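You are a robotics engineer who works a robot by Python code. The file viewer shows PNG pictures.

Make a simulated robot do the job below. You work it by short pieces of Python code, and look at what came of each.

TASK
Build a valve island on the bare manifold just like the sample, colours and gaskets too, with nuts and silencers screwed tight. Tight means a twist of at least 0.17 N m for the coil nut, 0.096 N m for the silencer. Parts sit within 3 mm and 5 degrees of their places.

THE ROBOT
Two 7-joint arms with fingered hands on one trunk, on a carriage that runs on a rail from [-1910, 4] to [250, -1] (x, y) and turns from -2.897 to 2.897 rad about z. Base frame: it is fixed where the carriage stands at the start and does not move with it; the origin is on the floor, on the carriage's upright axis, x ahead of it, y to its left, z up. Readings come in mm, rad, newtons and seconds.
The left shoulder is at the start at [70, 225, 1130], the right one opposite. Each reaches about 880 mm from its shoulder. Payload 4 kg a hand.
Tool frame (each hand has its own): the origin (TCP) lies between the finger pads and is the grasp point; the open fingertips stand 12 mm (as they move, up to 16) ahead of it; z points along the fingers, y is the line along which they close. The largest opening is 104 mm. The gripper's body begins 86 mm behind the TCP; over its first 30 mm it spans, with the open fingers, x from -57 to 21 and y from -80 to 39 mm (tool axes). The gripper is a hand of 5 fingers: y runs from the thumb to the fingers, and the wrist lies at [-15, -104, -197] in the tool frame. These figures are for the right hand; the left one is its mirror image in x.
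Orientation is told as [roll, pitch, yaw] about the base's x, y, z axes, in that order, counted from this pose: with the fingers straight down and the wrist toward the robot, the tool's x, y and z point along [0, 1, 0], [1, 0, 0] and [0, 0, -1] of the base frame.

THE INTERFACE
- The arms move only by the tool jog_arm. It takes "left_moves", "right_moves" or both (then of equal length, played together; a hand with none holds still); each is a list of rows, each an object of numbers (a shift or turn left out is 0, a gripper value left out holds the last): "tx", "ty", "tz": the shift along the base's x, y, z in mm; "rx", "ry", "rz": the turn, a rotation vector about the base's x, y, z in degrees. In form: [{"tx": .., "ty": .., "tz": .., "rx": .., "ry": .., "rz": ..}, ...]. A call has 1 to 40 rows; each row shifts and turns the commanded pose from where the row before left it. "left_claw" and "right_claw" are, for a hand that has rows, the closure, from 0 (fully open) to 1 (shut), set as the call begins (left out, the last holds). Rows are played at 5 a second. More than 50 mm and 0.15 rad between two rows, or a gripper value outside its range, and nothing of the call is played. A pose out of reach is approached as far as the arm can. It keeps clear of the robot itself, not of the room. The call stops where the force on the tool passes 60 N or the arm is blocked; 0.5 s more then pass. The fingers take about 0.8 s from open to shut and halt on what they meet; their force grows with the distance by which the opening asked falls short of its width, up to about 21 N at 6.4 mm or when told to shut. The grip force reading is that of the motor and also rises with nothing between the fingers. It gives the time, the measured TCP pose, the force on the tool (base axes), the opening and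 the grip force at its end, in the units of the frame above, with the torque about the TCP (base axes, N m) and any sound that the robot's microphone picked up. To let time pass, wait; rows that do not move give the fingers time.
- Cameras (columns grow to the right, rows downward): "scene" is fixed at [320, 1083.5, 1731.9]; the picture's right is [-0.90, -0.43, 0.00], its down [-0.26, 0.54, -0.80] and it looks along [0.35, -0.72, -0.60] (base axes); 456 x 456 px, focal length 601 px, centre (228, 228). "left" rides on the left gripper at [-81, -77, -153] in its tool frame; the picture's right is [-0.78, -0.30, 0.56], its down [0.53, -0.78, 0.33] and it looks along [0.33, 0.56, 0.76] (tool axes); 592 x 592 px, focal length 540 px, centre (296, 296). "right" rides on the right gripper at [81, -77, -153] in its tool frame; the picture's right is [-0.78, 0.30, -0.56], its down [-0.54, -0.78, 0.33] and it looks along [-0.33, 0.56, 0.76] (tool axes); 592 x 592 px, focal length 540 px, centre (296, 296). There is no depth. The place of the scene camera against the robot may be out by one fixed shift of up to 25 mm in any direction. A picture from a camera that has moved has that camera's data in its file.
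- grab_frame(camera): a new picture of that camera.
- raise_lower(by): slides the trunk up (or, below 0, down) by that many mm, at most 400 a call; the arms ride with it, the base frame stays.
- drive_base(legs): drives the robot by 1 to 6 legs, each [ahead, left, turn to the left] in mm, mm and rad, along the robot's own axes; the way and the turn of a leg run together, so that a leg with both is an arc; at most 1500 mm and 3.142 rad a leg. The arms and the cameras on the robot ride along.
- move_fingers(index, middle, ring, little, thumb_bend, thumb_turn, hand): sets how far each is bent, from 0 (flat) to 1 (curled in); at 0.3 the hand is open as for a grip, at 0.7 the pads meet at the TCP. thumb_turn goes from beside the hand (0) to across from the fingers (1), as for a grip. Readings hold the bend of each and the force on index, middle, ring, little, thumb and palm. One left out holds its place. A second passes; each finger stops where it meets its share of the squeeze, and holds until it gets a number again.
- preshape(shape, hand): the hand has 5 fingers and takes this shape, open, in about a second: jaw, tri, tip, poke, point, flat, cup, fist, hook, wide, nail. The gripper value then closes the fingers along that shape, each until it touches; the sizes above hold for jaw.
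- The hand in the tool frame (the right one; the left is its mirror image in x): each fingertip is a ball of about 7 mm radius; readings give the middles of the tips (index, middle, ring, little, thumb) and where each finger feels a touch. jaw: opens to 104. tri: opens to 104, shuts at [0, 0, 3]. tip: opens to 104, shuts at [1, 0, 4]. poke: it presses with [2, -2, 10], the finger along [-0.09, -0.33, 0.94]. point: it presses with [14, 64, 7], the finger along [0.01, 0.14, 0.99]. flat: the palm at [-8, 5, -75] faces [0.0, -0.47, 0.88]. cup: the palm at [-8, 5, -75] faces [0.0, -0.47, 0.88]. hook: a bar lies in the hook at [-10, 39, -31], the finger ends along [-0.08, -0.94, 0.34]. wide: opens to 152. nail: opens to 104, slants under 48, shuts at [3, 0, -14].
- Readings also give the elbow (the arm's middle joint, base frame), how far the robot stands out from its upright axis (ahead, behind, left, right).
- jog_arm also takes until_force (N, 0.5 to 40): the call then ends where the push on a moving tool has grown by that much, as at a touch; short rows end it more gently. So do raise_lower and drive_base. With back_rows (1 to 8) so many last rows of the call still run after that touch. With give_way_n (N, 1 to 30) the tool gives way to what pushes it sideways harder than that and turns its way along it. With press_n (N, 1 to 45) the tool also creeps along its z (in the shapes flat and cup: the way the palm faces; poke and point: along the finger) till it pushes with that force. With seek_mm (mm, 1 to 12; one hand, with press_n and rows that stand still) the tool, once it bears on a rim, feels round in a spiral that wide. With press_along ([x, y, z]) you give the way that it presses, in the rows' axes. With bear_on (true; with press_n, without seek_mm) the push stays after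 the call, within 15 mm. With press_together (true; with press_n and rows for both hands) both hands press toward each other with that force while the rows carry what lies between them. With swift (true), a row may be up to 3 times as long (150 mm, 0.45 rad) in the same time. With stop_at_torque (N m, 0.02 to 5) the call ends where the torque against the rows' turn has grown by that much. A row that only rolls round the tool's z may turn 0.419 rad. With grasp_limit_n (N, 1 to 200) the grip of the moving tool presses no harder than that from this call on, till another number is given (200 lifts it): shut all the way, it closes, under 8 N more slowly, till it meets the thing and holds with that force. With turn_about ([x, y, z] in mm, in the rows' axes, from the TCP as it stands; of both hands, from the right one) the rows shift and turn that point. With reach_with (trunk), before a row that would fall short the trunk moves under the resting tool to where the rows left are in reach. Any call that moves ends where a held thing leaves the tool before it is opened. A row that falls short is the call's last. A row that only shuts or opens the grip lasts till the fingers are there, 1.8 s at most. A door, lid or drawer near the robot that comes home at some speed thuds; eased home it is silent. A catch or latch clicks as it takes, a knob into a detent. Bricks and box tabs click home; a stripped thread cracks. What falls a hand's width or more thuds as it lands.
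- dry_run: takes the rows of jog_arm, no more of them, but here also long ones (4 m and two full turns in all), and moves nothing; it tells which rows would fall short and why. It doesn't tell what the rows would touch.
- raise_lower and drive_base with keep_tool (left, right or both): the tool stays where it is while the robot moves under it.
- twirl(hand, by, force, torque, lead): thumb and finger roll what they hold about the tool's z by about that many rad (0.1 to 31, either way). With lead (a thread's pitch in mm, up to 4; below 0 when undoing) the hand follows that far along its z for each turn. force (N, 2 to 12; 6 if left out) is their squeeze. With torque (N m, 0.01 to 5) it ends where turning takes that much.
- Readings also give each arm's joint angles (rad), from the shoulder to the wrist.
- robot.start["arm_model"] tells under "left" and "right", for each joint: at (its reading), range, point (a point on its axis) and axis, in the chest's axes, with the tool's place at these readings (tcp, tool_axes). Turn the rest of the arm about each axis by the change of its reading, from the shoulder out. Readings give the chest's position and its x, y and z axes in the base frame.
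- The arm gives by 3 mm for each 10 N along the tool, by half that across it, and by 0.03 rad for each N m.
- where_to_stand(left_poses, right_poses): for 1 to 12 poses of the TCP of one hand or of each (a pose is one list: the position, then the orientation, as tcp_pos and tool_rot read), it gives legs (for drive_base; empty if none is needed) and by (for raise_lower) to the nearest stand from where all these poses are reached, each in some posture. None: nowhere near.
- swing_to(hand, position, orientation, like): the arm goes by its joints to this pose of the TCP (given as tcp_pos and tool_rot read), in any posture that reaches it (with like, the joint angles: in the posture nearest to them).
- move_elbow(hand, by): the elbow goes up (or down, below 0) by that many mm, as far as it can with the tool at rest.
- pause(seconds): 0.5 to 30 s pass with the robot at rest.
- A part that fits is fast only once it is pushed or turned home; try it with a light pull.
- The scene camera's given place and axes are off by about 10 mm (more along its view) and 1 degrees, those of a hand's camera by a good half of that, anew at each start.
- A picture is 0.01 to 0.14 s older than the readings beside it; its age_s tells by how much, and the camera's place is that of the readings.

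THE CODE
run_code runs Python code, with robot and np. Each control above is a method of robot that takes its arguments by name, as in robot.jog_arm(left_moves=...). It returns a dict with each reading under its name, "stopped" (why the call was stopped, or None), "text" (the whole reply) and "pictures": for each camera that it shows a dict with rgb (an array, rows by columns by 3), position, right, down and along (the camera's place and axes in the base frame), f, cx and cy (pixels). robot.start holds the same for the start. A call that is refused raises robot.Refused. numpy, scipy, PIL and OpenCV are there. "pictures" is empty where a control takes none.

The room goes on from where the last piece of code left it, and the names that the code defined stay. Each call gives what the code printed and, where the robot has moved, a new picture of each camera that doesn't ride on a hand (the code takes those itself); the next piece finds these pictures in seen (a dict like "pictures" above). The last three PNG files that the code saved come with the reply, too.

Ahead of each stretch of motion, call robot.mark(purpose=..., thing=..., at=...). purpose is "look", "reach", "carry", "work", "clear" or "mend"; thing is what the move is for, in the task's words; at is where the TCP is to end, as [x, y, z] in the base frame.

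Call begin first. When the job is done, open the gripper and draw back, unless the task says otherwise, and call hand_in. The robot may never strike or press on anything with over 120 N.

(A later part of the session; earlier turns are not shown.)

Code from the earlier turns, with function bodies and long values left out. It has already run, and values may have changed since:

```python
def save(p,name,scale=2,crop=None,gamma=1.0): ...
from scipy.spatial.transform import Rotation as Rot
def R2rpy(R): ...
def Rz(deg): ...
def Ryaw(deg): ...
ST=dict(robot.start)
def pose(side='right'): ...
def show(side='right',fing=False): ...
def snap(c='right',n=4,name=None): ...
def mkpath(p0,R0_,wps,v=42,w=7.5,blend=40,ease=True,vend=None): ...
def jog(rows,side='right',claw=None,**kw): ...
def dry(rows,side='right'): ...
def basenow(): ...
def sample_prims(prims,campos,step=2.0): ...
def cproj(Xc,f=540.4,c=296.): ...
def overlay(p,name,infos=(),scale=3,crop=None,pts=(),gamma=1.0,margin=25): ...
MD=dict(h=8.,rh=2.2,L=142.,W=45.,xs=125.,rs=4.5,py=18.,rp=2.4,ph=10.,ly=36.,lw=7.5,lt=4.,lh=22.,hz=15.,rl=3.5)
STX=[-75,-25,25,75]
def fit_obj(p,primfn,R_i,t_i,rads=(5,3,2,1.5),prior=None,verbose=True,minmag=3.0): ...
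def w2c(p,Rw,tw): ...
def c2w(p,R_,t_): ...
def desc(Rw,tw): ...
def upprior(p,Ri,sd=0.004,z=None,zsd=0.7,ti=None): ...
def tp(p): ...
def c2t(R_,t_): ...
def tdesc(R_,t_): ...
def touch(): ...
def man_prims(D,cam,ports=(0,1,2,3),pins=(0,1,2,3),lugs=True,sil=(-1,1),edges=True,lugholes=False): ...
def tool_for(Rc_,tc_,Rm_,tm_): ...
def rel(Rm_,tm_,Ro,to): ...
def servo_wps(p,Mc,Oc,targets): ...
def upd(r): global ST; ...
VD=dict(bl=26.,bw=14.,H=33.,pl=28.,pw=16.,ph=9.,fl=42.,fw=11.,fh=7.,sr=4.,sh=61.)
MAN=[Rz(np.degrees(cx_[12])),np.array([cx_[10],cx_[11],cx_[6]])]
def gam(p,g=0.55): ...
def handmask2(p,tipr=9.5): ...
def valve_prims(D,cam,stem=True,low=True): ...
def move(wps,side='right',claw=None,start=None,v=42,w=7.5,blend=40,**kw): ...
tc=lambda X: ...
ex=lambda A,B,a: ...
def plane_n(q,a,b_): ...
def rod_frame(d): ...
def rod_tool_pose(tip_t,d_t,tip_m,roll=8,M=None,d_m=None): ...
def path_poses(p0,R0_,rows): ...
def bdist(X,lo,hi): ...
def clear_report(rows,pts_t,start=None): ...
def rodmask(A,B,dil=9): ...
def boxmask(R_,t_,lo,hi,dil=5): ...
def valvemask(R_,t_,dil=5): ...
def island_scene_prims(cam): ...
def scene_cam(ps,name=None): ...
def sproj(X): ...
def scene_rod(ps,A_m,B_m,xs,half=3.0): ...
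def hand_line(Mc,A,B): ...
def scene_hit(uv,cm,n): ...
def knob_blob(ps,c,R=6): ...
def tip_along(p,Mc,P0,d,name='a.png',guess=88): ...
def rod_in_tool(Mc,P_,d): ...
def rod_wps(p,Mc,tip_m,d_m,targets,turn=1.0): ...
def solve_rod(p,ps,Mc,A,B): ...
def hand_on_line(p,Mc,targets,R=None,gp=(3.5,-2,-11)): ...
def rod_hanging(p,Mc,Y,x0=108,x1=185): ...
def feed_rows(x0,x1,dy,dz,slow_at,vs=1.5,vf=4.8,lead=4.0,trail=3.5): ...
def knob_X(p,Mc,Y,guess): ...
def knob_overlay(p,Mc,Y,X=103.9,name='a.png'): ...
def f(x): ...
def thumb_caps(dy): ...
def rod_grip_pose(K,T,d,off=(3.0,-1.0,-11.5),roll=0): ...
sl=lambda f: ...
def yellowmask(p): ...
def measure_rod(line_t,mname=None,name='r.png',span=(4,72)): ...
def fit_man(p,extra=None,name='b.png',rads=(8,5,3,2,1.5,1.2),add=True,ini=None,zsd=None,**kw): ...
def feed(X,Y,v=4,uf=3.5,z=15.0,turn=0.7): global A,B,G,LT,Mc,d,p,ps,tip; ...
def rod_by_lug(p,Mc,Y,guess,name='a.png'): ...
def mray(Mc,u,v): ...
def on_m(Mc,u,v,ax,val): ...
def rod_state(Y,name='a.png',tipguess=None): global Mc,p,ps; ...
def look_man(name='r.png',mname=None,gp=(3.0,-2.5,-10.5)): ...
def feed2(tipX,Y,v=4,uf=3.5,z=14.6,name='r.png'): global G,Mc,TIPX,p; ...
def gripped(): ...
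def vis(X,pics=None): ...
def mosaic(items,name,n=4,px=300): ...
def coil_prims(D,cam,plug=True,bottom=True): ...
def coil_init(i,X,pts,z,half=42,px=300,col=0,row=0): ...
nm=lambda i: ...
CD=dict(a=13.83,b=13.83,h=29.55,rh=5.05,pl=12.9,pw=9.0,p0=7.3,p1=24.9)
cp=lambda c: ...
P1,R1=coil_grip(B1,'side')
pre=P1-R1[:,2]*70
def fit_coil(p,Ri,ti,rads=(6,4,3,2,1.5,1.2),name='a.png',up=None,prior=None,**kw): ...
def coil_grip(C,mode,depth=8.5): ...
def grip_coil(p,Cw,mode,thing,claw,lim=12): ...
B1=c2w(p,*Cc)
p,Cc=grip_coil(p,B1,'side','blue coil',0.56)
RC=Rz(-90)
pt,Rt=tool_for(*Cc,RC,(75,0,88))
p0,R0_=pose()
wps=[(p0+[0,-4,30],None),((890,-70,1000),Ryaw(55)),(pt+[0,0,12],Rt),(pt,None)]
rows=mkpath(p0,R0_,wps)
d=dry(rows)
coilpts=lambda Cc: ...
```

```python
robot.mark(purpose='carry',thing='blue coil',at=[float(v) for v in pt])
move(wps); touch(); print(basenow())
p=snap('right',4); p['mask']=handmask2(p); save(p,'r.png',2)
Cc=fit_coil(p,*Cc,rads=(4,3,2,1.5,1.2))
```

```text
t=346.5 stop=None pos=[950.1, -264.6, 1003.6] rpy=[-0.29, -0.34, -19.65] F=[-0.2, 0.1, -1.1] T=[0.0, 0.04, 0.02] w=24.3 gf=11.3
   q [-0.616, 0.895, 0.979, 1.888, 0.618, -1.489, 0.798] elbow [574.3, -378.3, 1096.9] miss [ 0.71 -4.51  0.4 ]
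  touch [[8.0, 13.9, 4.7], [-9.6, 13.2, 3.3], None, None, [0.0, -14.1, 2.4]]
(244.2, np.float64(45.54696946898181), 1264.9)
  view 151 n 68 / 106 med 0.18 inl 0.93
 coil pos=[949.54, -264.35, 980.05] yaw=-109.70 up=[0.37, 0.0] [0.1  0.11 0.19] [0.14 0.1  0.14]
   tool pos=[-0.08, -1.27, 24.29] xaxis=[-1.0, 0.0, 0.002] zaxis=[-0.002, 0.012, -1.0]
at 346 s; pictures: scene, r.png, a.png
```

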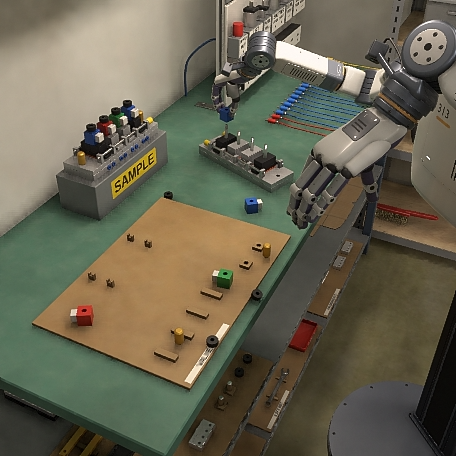

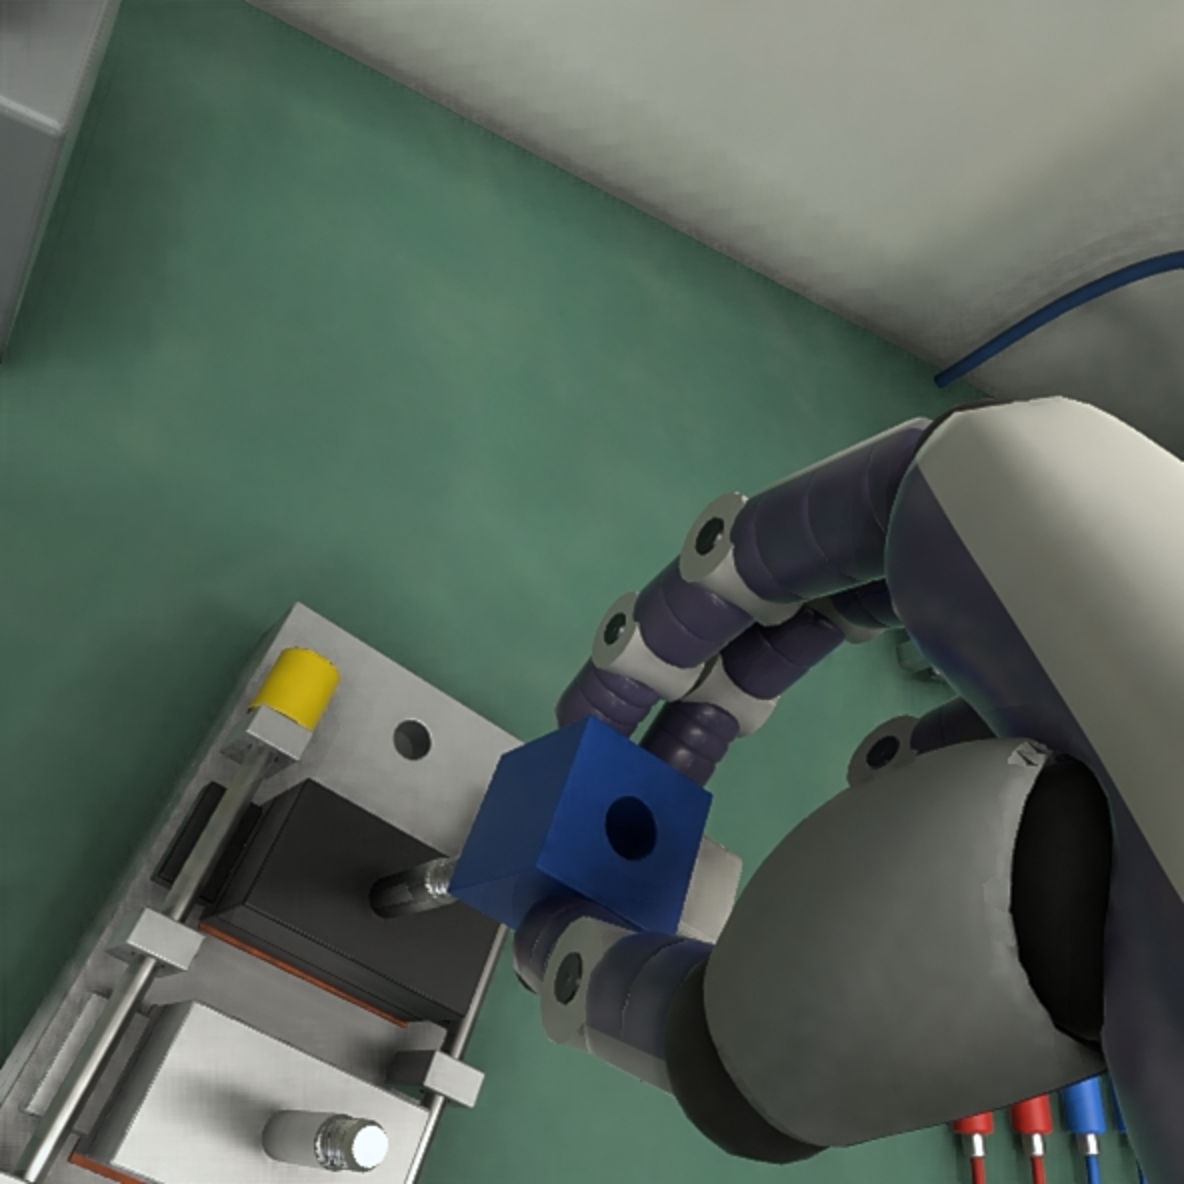

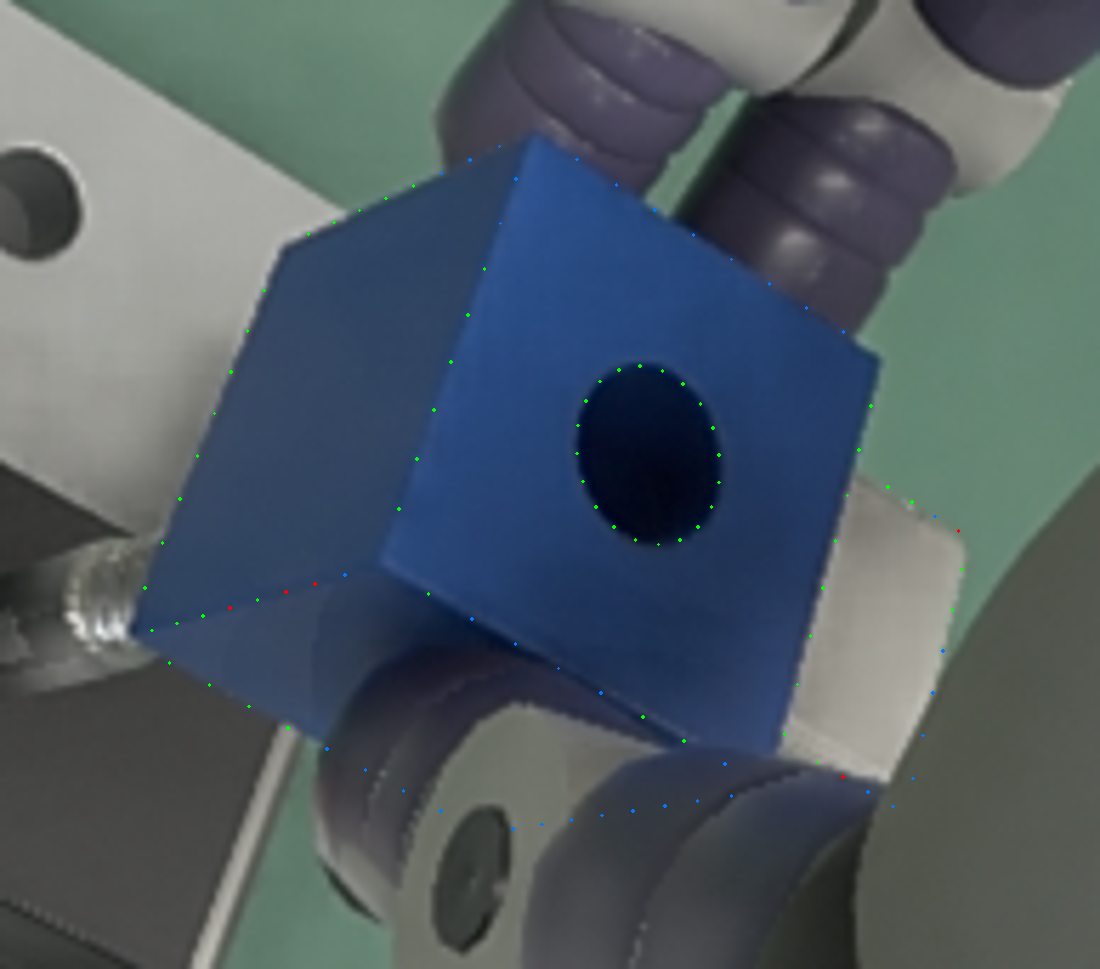

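```python
COILS={}; NUTS={}; SILS={}
VZ=2.4   # seated valve's bottom above manifold top
def xf(prims,R,t):
    out=[]; t=np.array(t,float)
    for pr in prims:
        if pr[0] in 'LY': out.append((pr[0],R@np.array(pr[1],float)+t,R@np.array(pr[2],float)+t)+tuple(pr[3:]))
        else: out.append(('C',R@np.array(pr[1],float)+t,R@np.array(pr[2],float),R@np.array(pr[3],float))+tuple(pr[4:]))
    return out
def island_boxes():
    B=[((-141.9,-44.8,-28),(141.9,44.8,0))]
    for x in(-100,-50,0,50,100):
        for s in(-1,1): B.append(((x-3.8,s*36-6.85,0),(x+3.8,s*36+6.85,21.5)))
    for x in STX:
        B+= [((x-14.6,-27.8,0),(x+14.6,27.8,VZ+VD['H'])),((x-11.9,-41.8,0),(x+11.9,41.8,VZ+6.8)),((x-3.6,-3.6,30),(x+3.6,3.6,73))]
    for y in(-36,36): B+=[((-110,y-2.8,12.2),(104,y+2.8,17.8)),((104,y-6,9),(120,y+6,21))]
    for i in COILS:
        x=STX[i]; B+=[((x-13.9,-13.9,33),(x+13.9,13.9,63.2)),((x-9,-27,40.5),(x+9,-13,58.5))]
    for i in NUTS: x=STX[i]; B.append(((x-10,-10,63),(x+10,10,76)))
    for s in SILS: B.append(((s*125-8,-8,0),(s*125+8,8,30)))
    return B
def occluded(P_,cam,boxes,eps=0.5):
    d=cam-P_; L=np.linalg.norm(d,axis=1,keepdims=True); d=d/L; d=np.where(np.abs(d)<1e-9,1e-9,d); o=np.zeros(len(P_),bool)
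    for lo,hi in boxes:
        a=(np.array(lo)+eps-P_)/d; b=(np.array(hi)-eps-P_)/d
        t0=np.minimum(a,b).max(1); t1=np.maximum(a,b).min(1); o|=(t1>np.maximum(t0,0.0))
    return o
def island_prims(cam,valves=(0,1,2,3),man=True,coils=True,extra_boxes=()):
    pr=man_prims(MD,cam,ports=(),pins=(),sil=[s for s in(-1,1) if s not in SILS]) if man else []
    for i in valves:
        R=Rz(90); t=np.array([STX[i],0,VZ]); pr+=xf(valve_prims(VD,R.T@(cam-t),stem=i not in COILS,low=False),R,t)
    if coils:
        for i in COILS:
            t=np.array([STX[i],0,VZ+VD['H']]); q=coil_prims(CD,RC.T@(cam-t)); pr+=xf([k for k in q if k[0]!='C'],RC,t)
    P_,T_,ids=sample_prims(pr,cam); ok=~occluded(P_,cam,island_boxes()+list(extra_boxes))
    return [('L',a-0.5*t_*0.24,a+0.5*t_*1.76,1) for a,t_ in zip(P_[ok],T_[ok])]
def coilmask(R_,t_,dil=5): return boxmask(R_,t_,(-14,-14,0),(14,14,30),dil)|boxmask(R_,t_,(14,-9,7),(27,9,25),dil)
def fit_island(p,extra=None,name='b.png',rads=(8,5,3,2,1.5,1.2),ini=None,zsd=1.0,**kw):
    q=gam(p,0.6); q['mask']=p['mask'] if extra is None else p['mask']|extra
    Ri,ti=w2c(p,*MAN) if ini is None else ini
    cam=-Ri.T@ti; pr=island_prims(cam,**kw)
    X=np.array([k[1] for k in pr])@Ri.T+ti; uv=cproj(X); keep=(X[:,2]>30)&(uv>-10).all(1)&(uv<602).all(1); pr=[k for k,o in zip(pr,keep) if o]
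    R_,t_,sd,inf=fit_obj(q,lambda c:pr,Ri,ti,rads=rads,prior=upprior(p,Ri,0.004,z=891.1,zsd=zsd,ti=ti),minmag=2.5)
    print(' island',desc(*c2w(p,R_,t_)),sd[:3],np.degrees(sd[3:]))
    if name: overlay(p,name,inf,gamma=0.7)
    return R_,t_
Mc=fit_island(p,coilmask(*Cc)); print('coil in manifold',desc(*rel(*Mc,*Cc)))
Mc2=fit_island(p,coilmask(*Cc),ini=Mc,name='c.png',valves=(3,),man=False,rads=(2,1.5,1.2)); print('coil vs valve only',desc(*rel(*Mc2,*Cc)))
Mc3=fit_island(p,coilmask(*Cc),ini=Mc,name=None,valves=(),rads=(2,1.5,1.2)); print('coil vs man only',desc(*rel(*Mc3,*Cc)))
```

```text
view 151 n 281 / 337 med 0.317 inl 0.69
 island pos=[878.14, -235.31, 890.29] yaw=-19.80 up=[0.01, 0.03] [0.04 0.06 0.16] [0.05 0.04 0.03]
coil in manifold pos=[77.01, -3.19, 89.76] yaw=-89.89 up=[0.35, 0.1]
  view 151 n 92 / 110 med 0.152 inl 0.8
 island pos=[877.58, -234.1, 892.36] yaw=-19.99 up=[0.2, -0.02] [0.13 0.15 0.36] [0.16 0.16 0.11]
coil vs valve only pos=[77.66, -3.91, 87.94] yaw=-89.71 up=[0.15, 0.08]
  view 151 n 110 / 135 med 0.122 inl 0.92
 island pos=[877.91, -234.6, 891.3] yaw=-19.97 up=[0.02, 0.1] [0.05 0.07 0.22] [0.11 0.07 0.03]
coil vs man only pos=[77.5, -3.66, 88.72] yaw=-89.72 up=[0.36, 0.03]
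at 346 s; pictures: b.png, c.png
```

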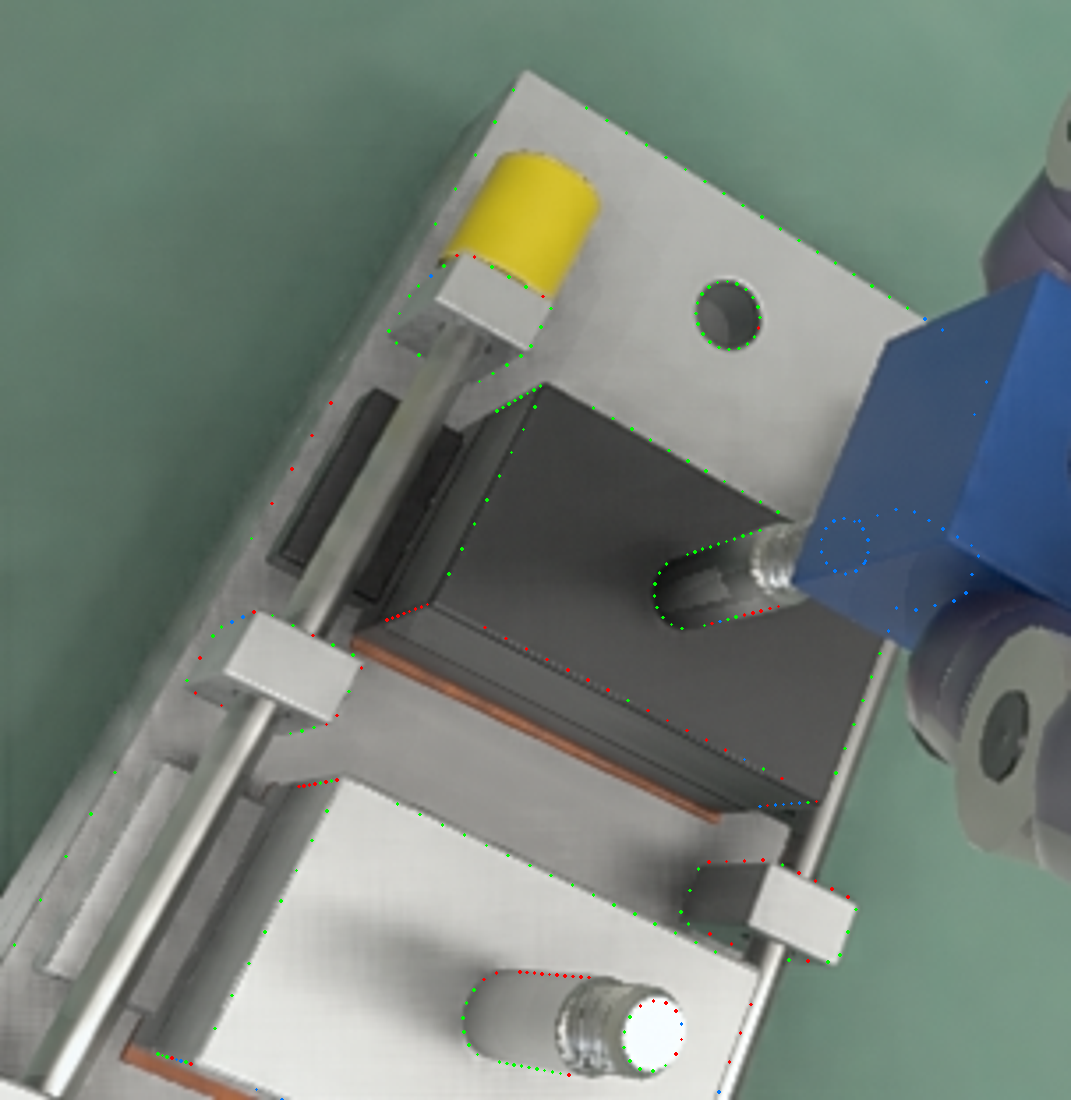

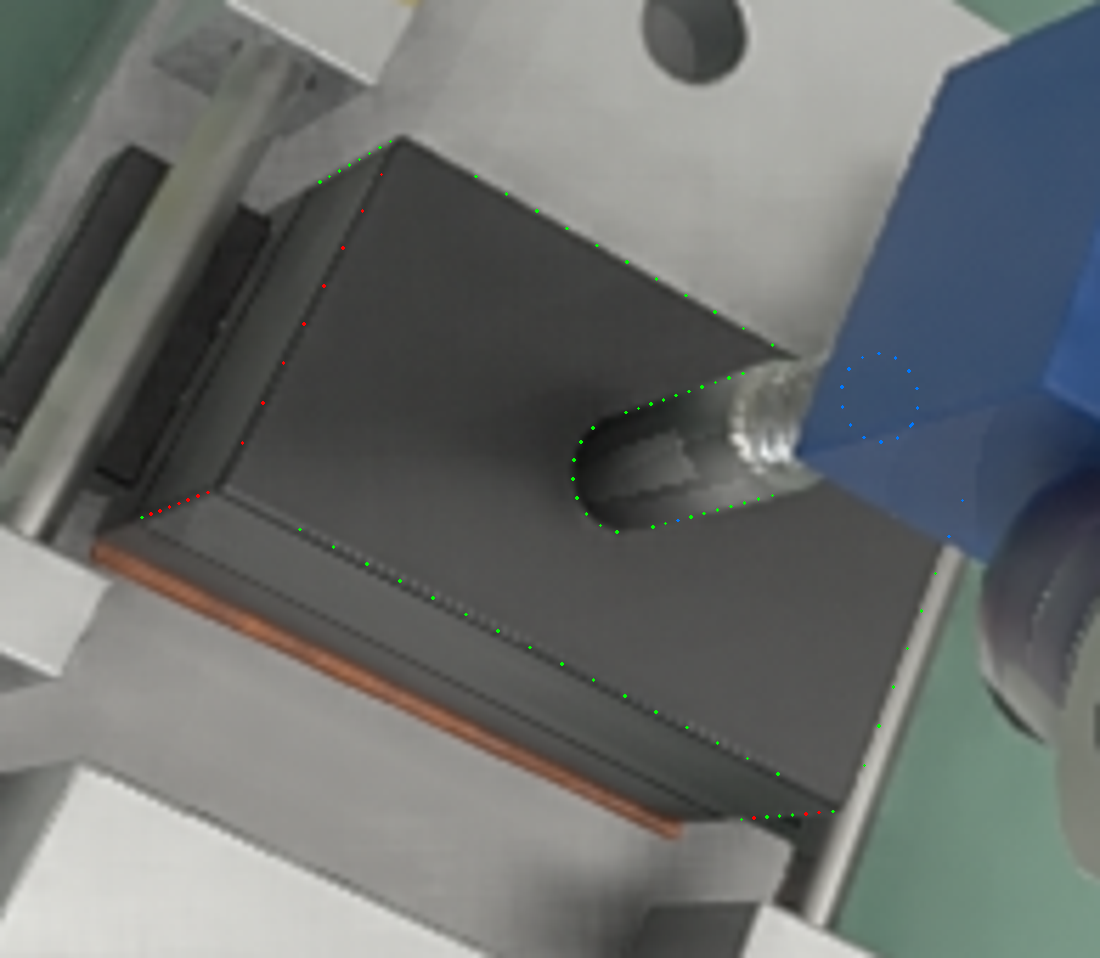

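```python
def look_coil(Cc,i,name='a.png',mname='b.png',rads=(4,3,2,1.5,1.2),p=None):
    if p is None: p=snap('right',4); p['mask']=handmask2(p)
    Cc=fit_coil(p,*Cc,rads=rads,name=name)
    Mc=fit_island(p,coilmask(*Cc),name=mname,valves=(),coils=False,zsd=0.7)
    Vc=fit_island(p,coilmask(*Cc),ini=Mc,name='c.png' if mname else None,valves=(i,),man=False,coils=False,rads=(2.5,2,1.5,1.2),zsd=0.3)
    print('coil vs manifold',desc(*rel(*Mc,*Cc))); print('coil vs valve   ',desc(*rel(*Vc,*Cc)))
    Av=(Rot.from_matrix(np.array([Mc[0],Vc[0]])).mean().as_matrix(),None)
    s=np.array([STX[i],0,70.]); c=0.5*(Mc[0]@s+Mc[1]+Vc[0]@s+Vc[1]); Av=(Av[0],c-Av[0]@s)
    return p,Cc,Av
def step_coil(i,p,Mc,Cc,zs,thing,uf=None,v=6,bias=(0,0),look=True,**kw):
    st,wps=servo_wps(p,Mc,Cc,[(RC,(STX[i]+bias[0],bias[1],z)) for z in zs])
    robot.mark(purpose='carry',thing=thing,at=[float(v) for v in wps[-1][0]])
    if uf is not None: kw['until_force']=uf
    move(wps,start=st,v=v,w=2,blend=2.5,**kw); touch()
    if look: return look_coil(Cc,i)
p,Cc,Mc=look_coil(Cc,3,p=p,mname=None)
p,Cc,Mc=step_coil(3,p,Mc,Cc,[81,77],'blue coil')
```

```text
view 151 n 68 / 106 med 0.18 inl 0.93
 coil pos=[949.54, -264.35, 980.05] yaw=-109.70 up=[0.37, 0.0] [0.1  0.11 0.19] [0.14 0.1  0.14]
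   tool pos=[-0.08, -1.27, 24.29] xaxis=[-1.0, 0.0, 0.002] zaxis=[-0.002, 0.012, -1.0]
  view 151 n 110 / 135 med 0.117 inl 0.92
 island pos=[877.91, -234.6, 891.3] yaw=-19.97 up=[0.02, 0.1] [0.05 0.07 0.22] [0.11 0.07 0.03]
  view 151 n 92 / 110 med 0.146 inl 0.76
 island pos=[877.81, -234.43, 891.5] yaw=-19.95 up=[-0.06, 0.15] [0.1  0.16 0.24] [0.15 0.13 0.12]
coil vs manifold pos=[77.51, -3.66, 88.72] yaw=-89.72 up=[0.36, 0.02]
coil vs valve    pos=[77.8, -3.84, 88.39] yaw=-89.74 up=[0.46, 0.01]
t=347.4 stop=None pos=[948.0, -257.2, 991.7] rpy=[-0.17, -0.34, -19.6] F=[-0.2, -0.2, -0.8] T=[-0.01, -0.01, -0.02] w=24.3 gf=11.9
   q [-0.613, 0.88, 0.942, 1.899, 0.595, -1.47, 0.819] elbow [573.6, -376.8, 1089.2] miss [-1.28  2.9  -1.09]
  touch [[8.5, 13.7, 4.4], [-8.8, 13.9, 2.7], None, None, [-0.2, -13.5, 3.6]]
  view 152 n 69 / 106 med 0.186 inl 0.91
 coil pos=[946.79, -257.37, 967.61] yaw=-109.62 up=[0.34, -0.21] [0.11 0.11 0.2 ] [0.14 0.11 0.12]
   tool pos=[-0.02, -1.34, 24.25] xaxis=[-1.0, 0.0, 0.004] zaxis=[-0.004, 0.014, -1.0]
  view 152 n 114 / 138 med 0.133 inl 0.93
 island pos=[877.6, -233.53, 891.15] yaw=-19.99 up=[0.01, 0.01] [0.05 0.06 0.19] [0.09 0.06 0.03]
  view 152 n 68 / 109 med 0.255 inl 0.71
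 island pos=[877.24, -233.79, 891.64] yaw=-19.51 up=[-0.18, 0.23] [0.1  0.15 0.26] [0.19 0.16 0.11]
coil vs manifold pos=[73.17, 1.24, 76.47] yaw=-89.62 up=[0.39, -0.09]
coil vs valve    pos=[73.76, 0.8, 75.66] yaw=-90.11 up=[0.64, -0.24]
at 347 s; pictures: scene, a.png, b.png, c.png
```

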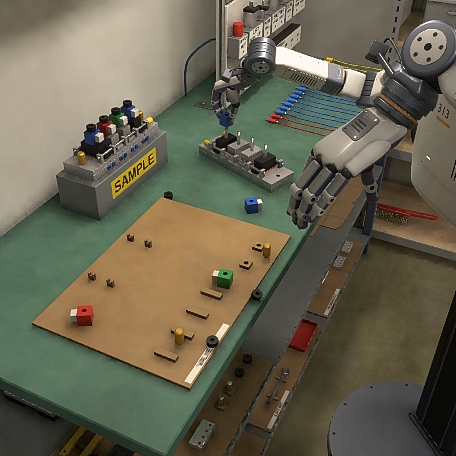

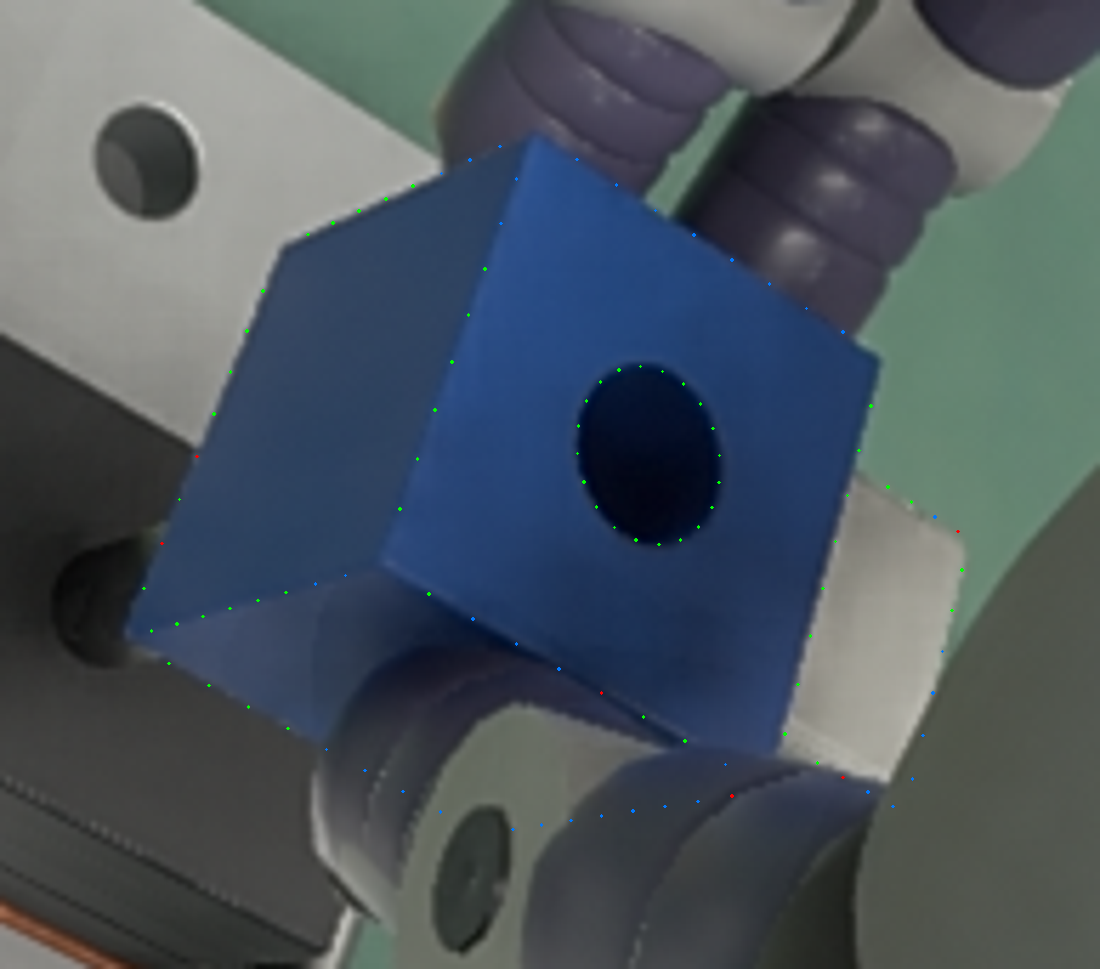

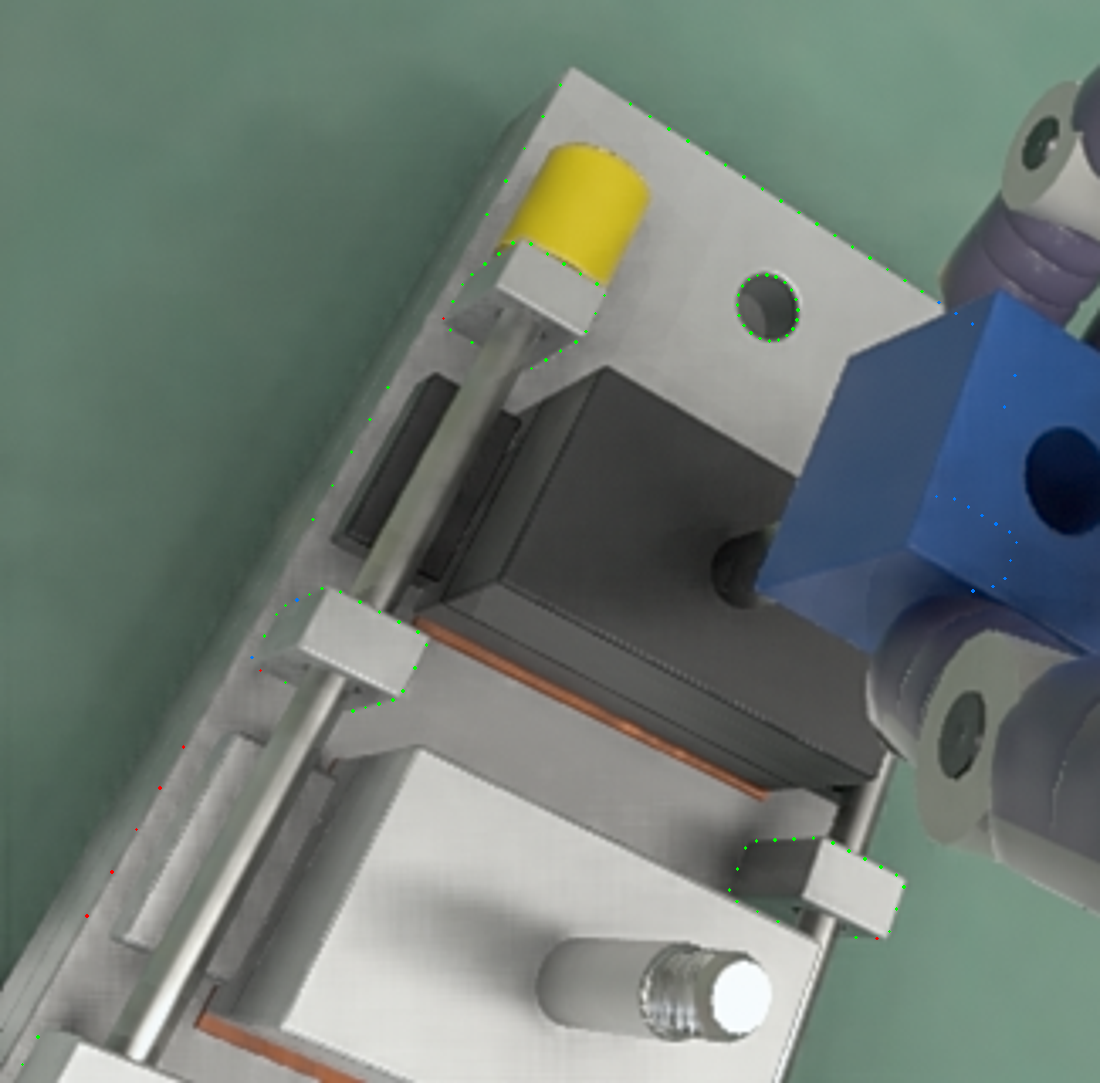

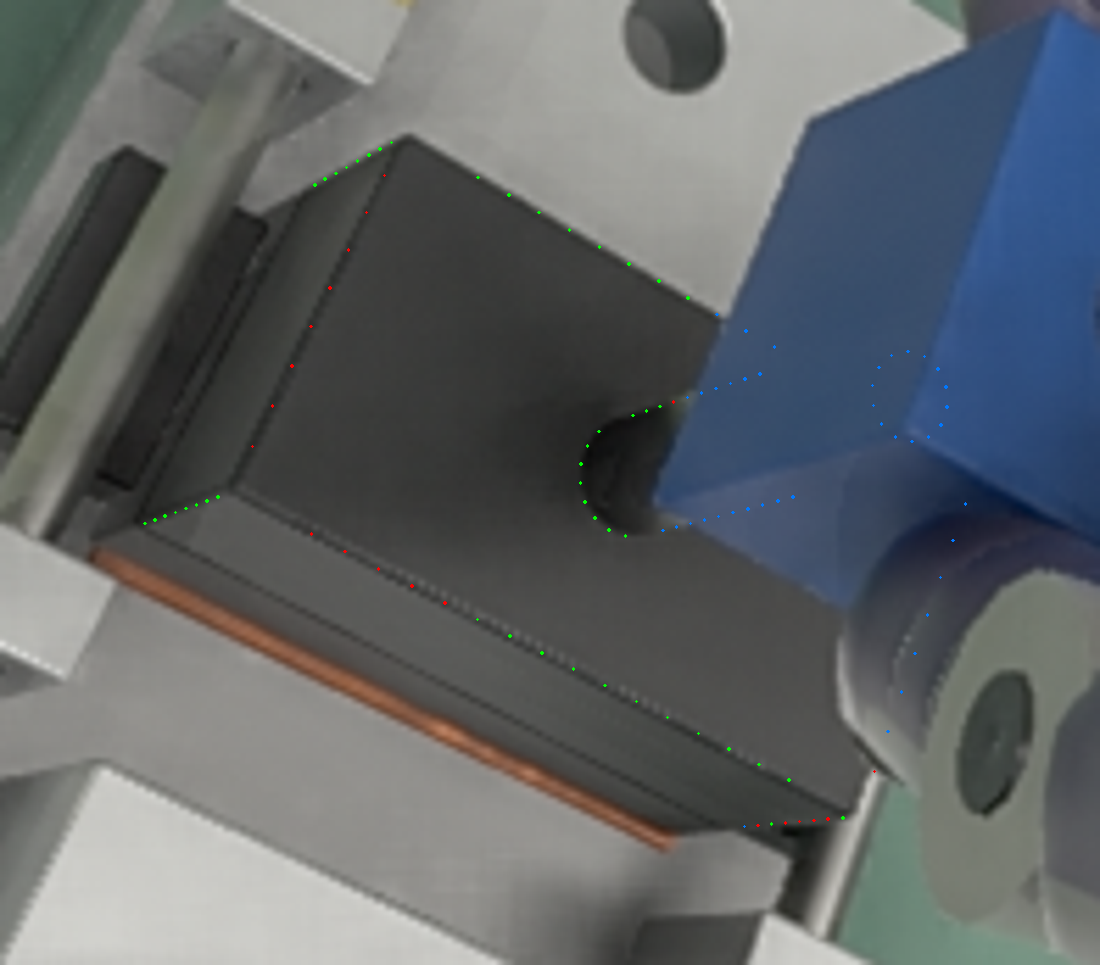

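```python
p,Cc,Mc=step_coil(3,p,Mc,Cc,[75.5,66],'blue coil',uf=5,v=4)
```

```text
t=348.6 stop=None pos=[949.4, -259.9, 981.6] rpy=[-0.29, -1.09, -20.11] F=[-0.1, 0.9, -0.6] T=[0.02, 0.0, 0.0] w=22.8 gf=11.9
   q [-0.611, 0.86, 0.922, 1.895, 0.564, -1.442, 0.831] elbow [566.3, -373.7, 1086.7] miss [ 0.54 -0.85 -0.21]
  touch [[7.8, 12.5, 4.6], [-9.5, 13.9, 2.8], None, None, [-1.4, -13.3, 2.5]]
  view 153 n 72 / 106 med 0.231 inl 0.9
 coil pos=[947.53, -260.41, 957.13] yaw=-108.24 up=[-0.66, 0.54] [0.12 0.13 0.2 ] [0.16 0.11 0.13]
   tool pos=[-0.61, -1.48, 24.42] xaxis=[-0.999, 0.032, -0.001] zaxis=[0.001, 0.005, -1.0]
  view 153 n 110 / 132 med 0.189 inl 0.91
 island pos=[878.17, -234.62, 891.08] yaw=-19.88 up=[0.04, 0.12] [0.06 0.07 0.2 ] [0.1  0.06 0.03]
  view 153 n 61 / 109 med 0.362 inl 0.74
 island pos=[877.6, -234.95, 891.52] yaw=-19.23 up=[-0.12, 0.45] [0.11 0.13 0.27] [0.18 0.18 0.09]
coil vs manifold pos=[74.01, -0.81, 66.04] yaw=-88.36 up=[-0.8, 0.17]
coil vs valve    pos=[74.71, -1.45, 65.26] yaw=-89.01 up=[-0.54, -0.08]
at 349 s; pictures: scene, a.png, b.png, c.png
```

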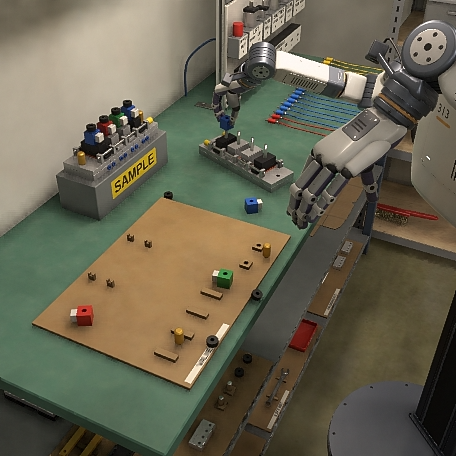

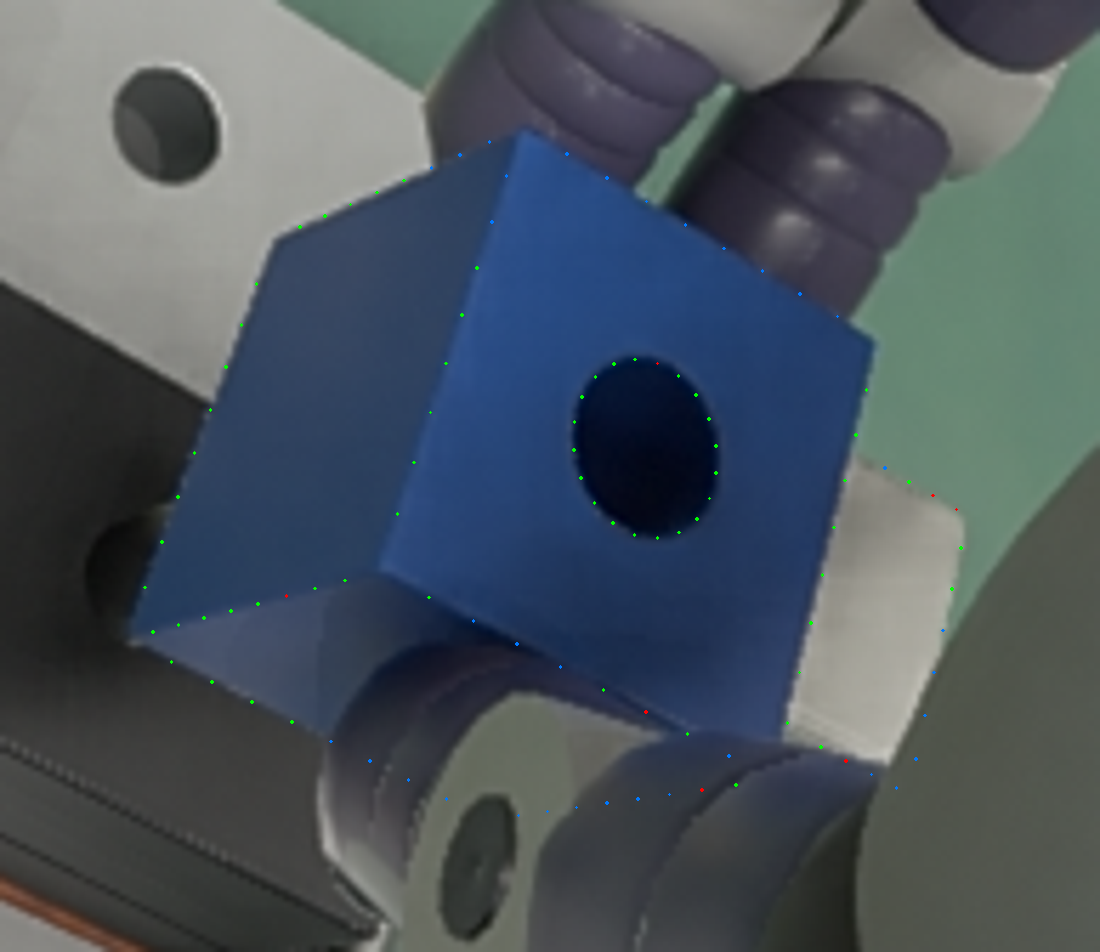

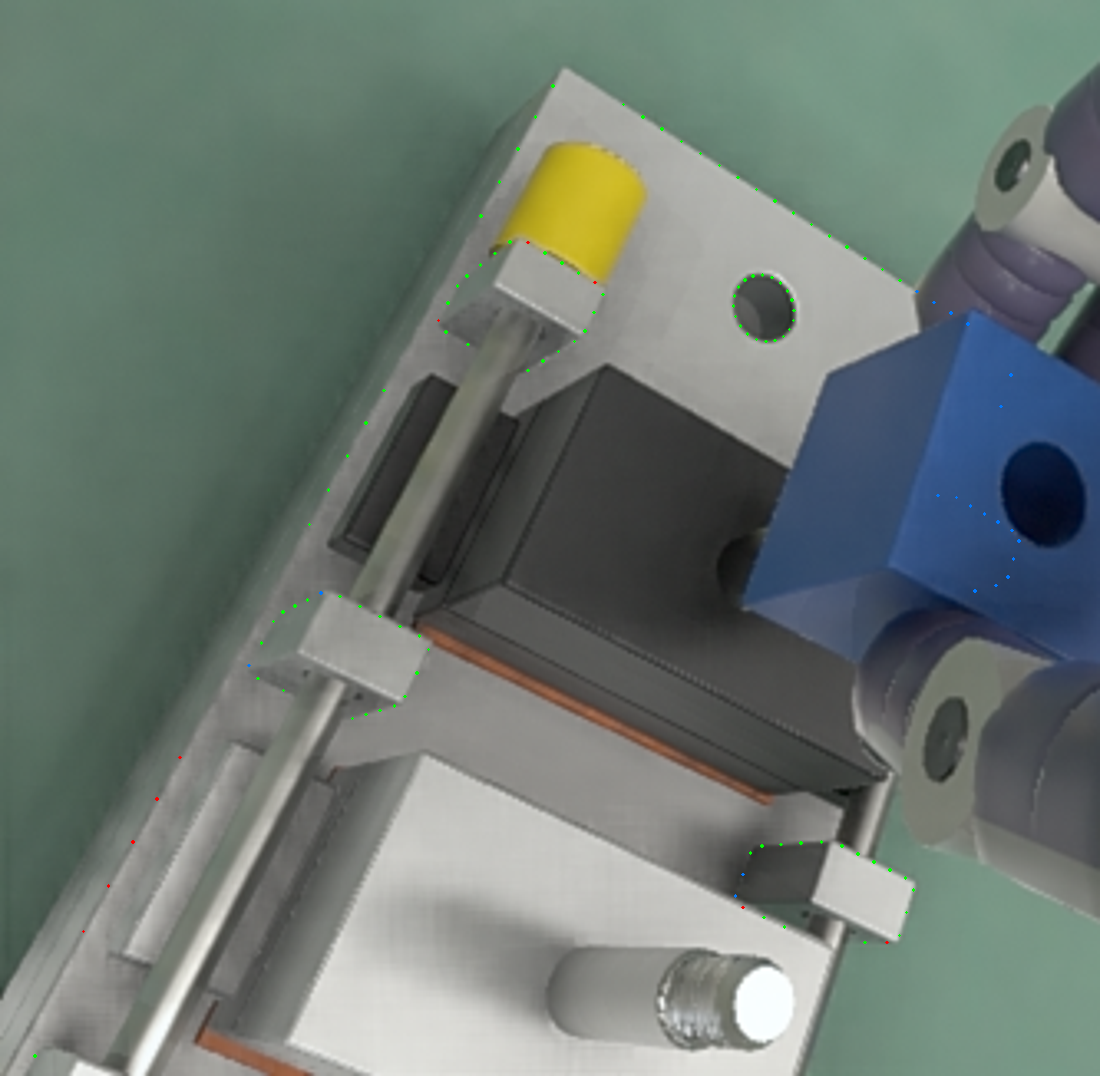

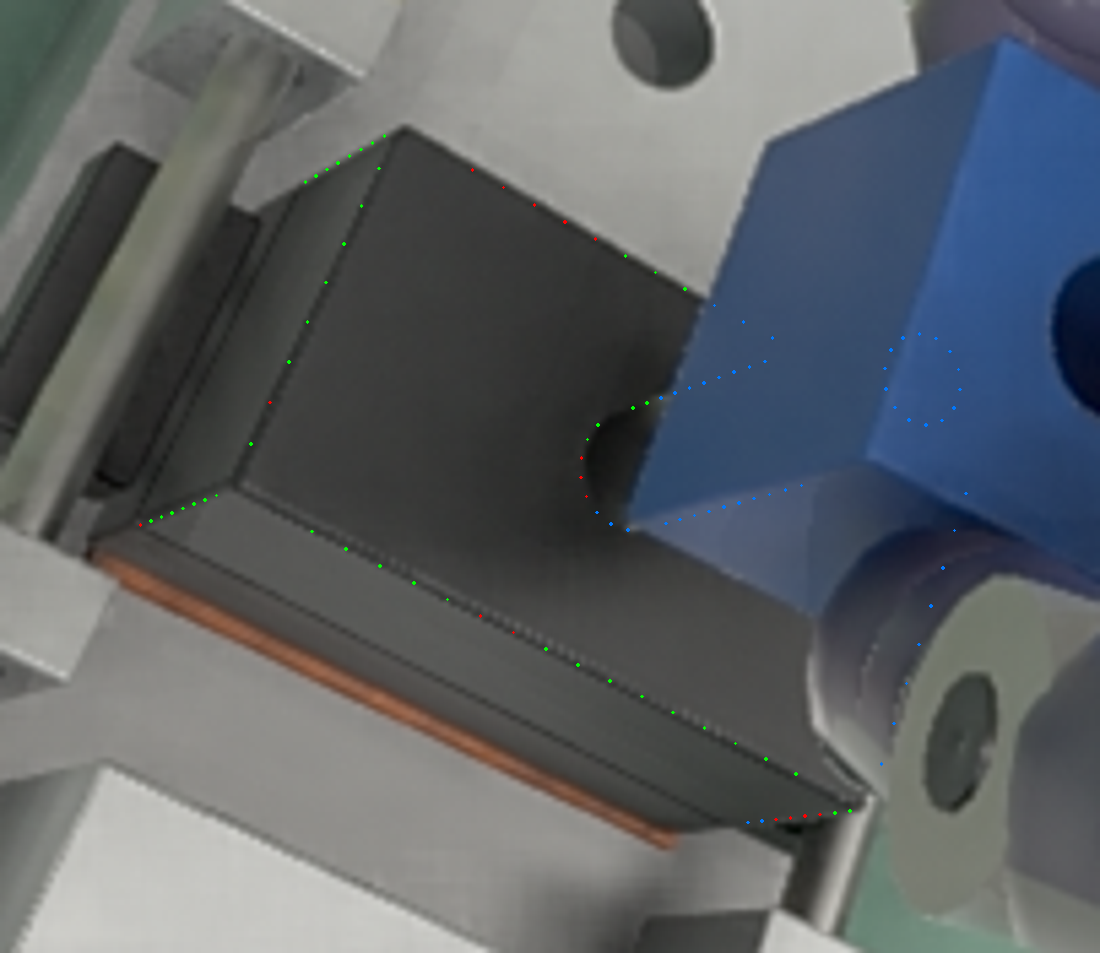

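```python
p,Cc,Mc=step_coil(3,p,Mc,Cc,[60,31.5],'blue coil',uf=6,v=5)
```

```text
t=350.7 stop=None pos=[949.2, -258.8, 950.7] rpy=[-0.57, -0.8, -21.2] F=[-0.1, -1.2, 1.6] T=[-0.01, -0.04, 0.01] w=23.7 gf=12.2
   q [-0.604, 0.85, 0.84, 1.854, 0.52, -1.382, 0.874] elbow [565.5, -374.3, 1081.1] miss [-0.8   0.75  3.29]
  touch [[8.3, 13.4, 3.6], [-9.1, 14.1, 3.4], None, None, [-1.4, -14.3, 3.4]]
  view 154 n 65 / 106 med 0.172 inl 0.83
 coil pos=[948.98, -259.52, 926.19] yaw=-109.55 up=[0.48, 0.14] [0.1  0.1  0.18] [0.15 0.12 0.15]
   tool pos=[-0.69, -1.66, 24.35] xaxis=[-1.0, 0.029, 0.005] zaxis=[-0.004, 0.02, -1.0]
  view 154 n 101 / 126 med 0.182 inl 0.88
 island pos=[877.76, -234.83, 891.51] yaw=-20.01 up=[0.14, -0.04] [0.07 0.07 0.24] [0.09 0.07 0.03]
  view 154 n 34 / 110 med 0.14 inl 1.0
 island pos=[877.22, -236.18, 891.1] yaw=-18.52 up=[0.09, -0.04] [0.14 0.22 0.28] [0.18 0.18 0.13]
coil vs manifold pos=[75.27, 1.16, 34.87] yaw=-89.54 up=[0.26, 0.28]
coil vs valve    pos=[75.4, 0.67, 35.21] yaw=-91.03 up=[0.32, 0.29]
at 351 s; pictures: scene, a.png, b.png, c.png
```

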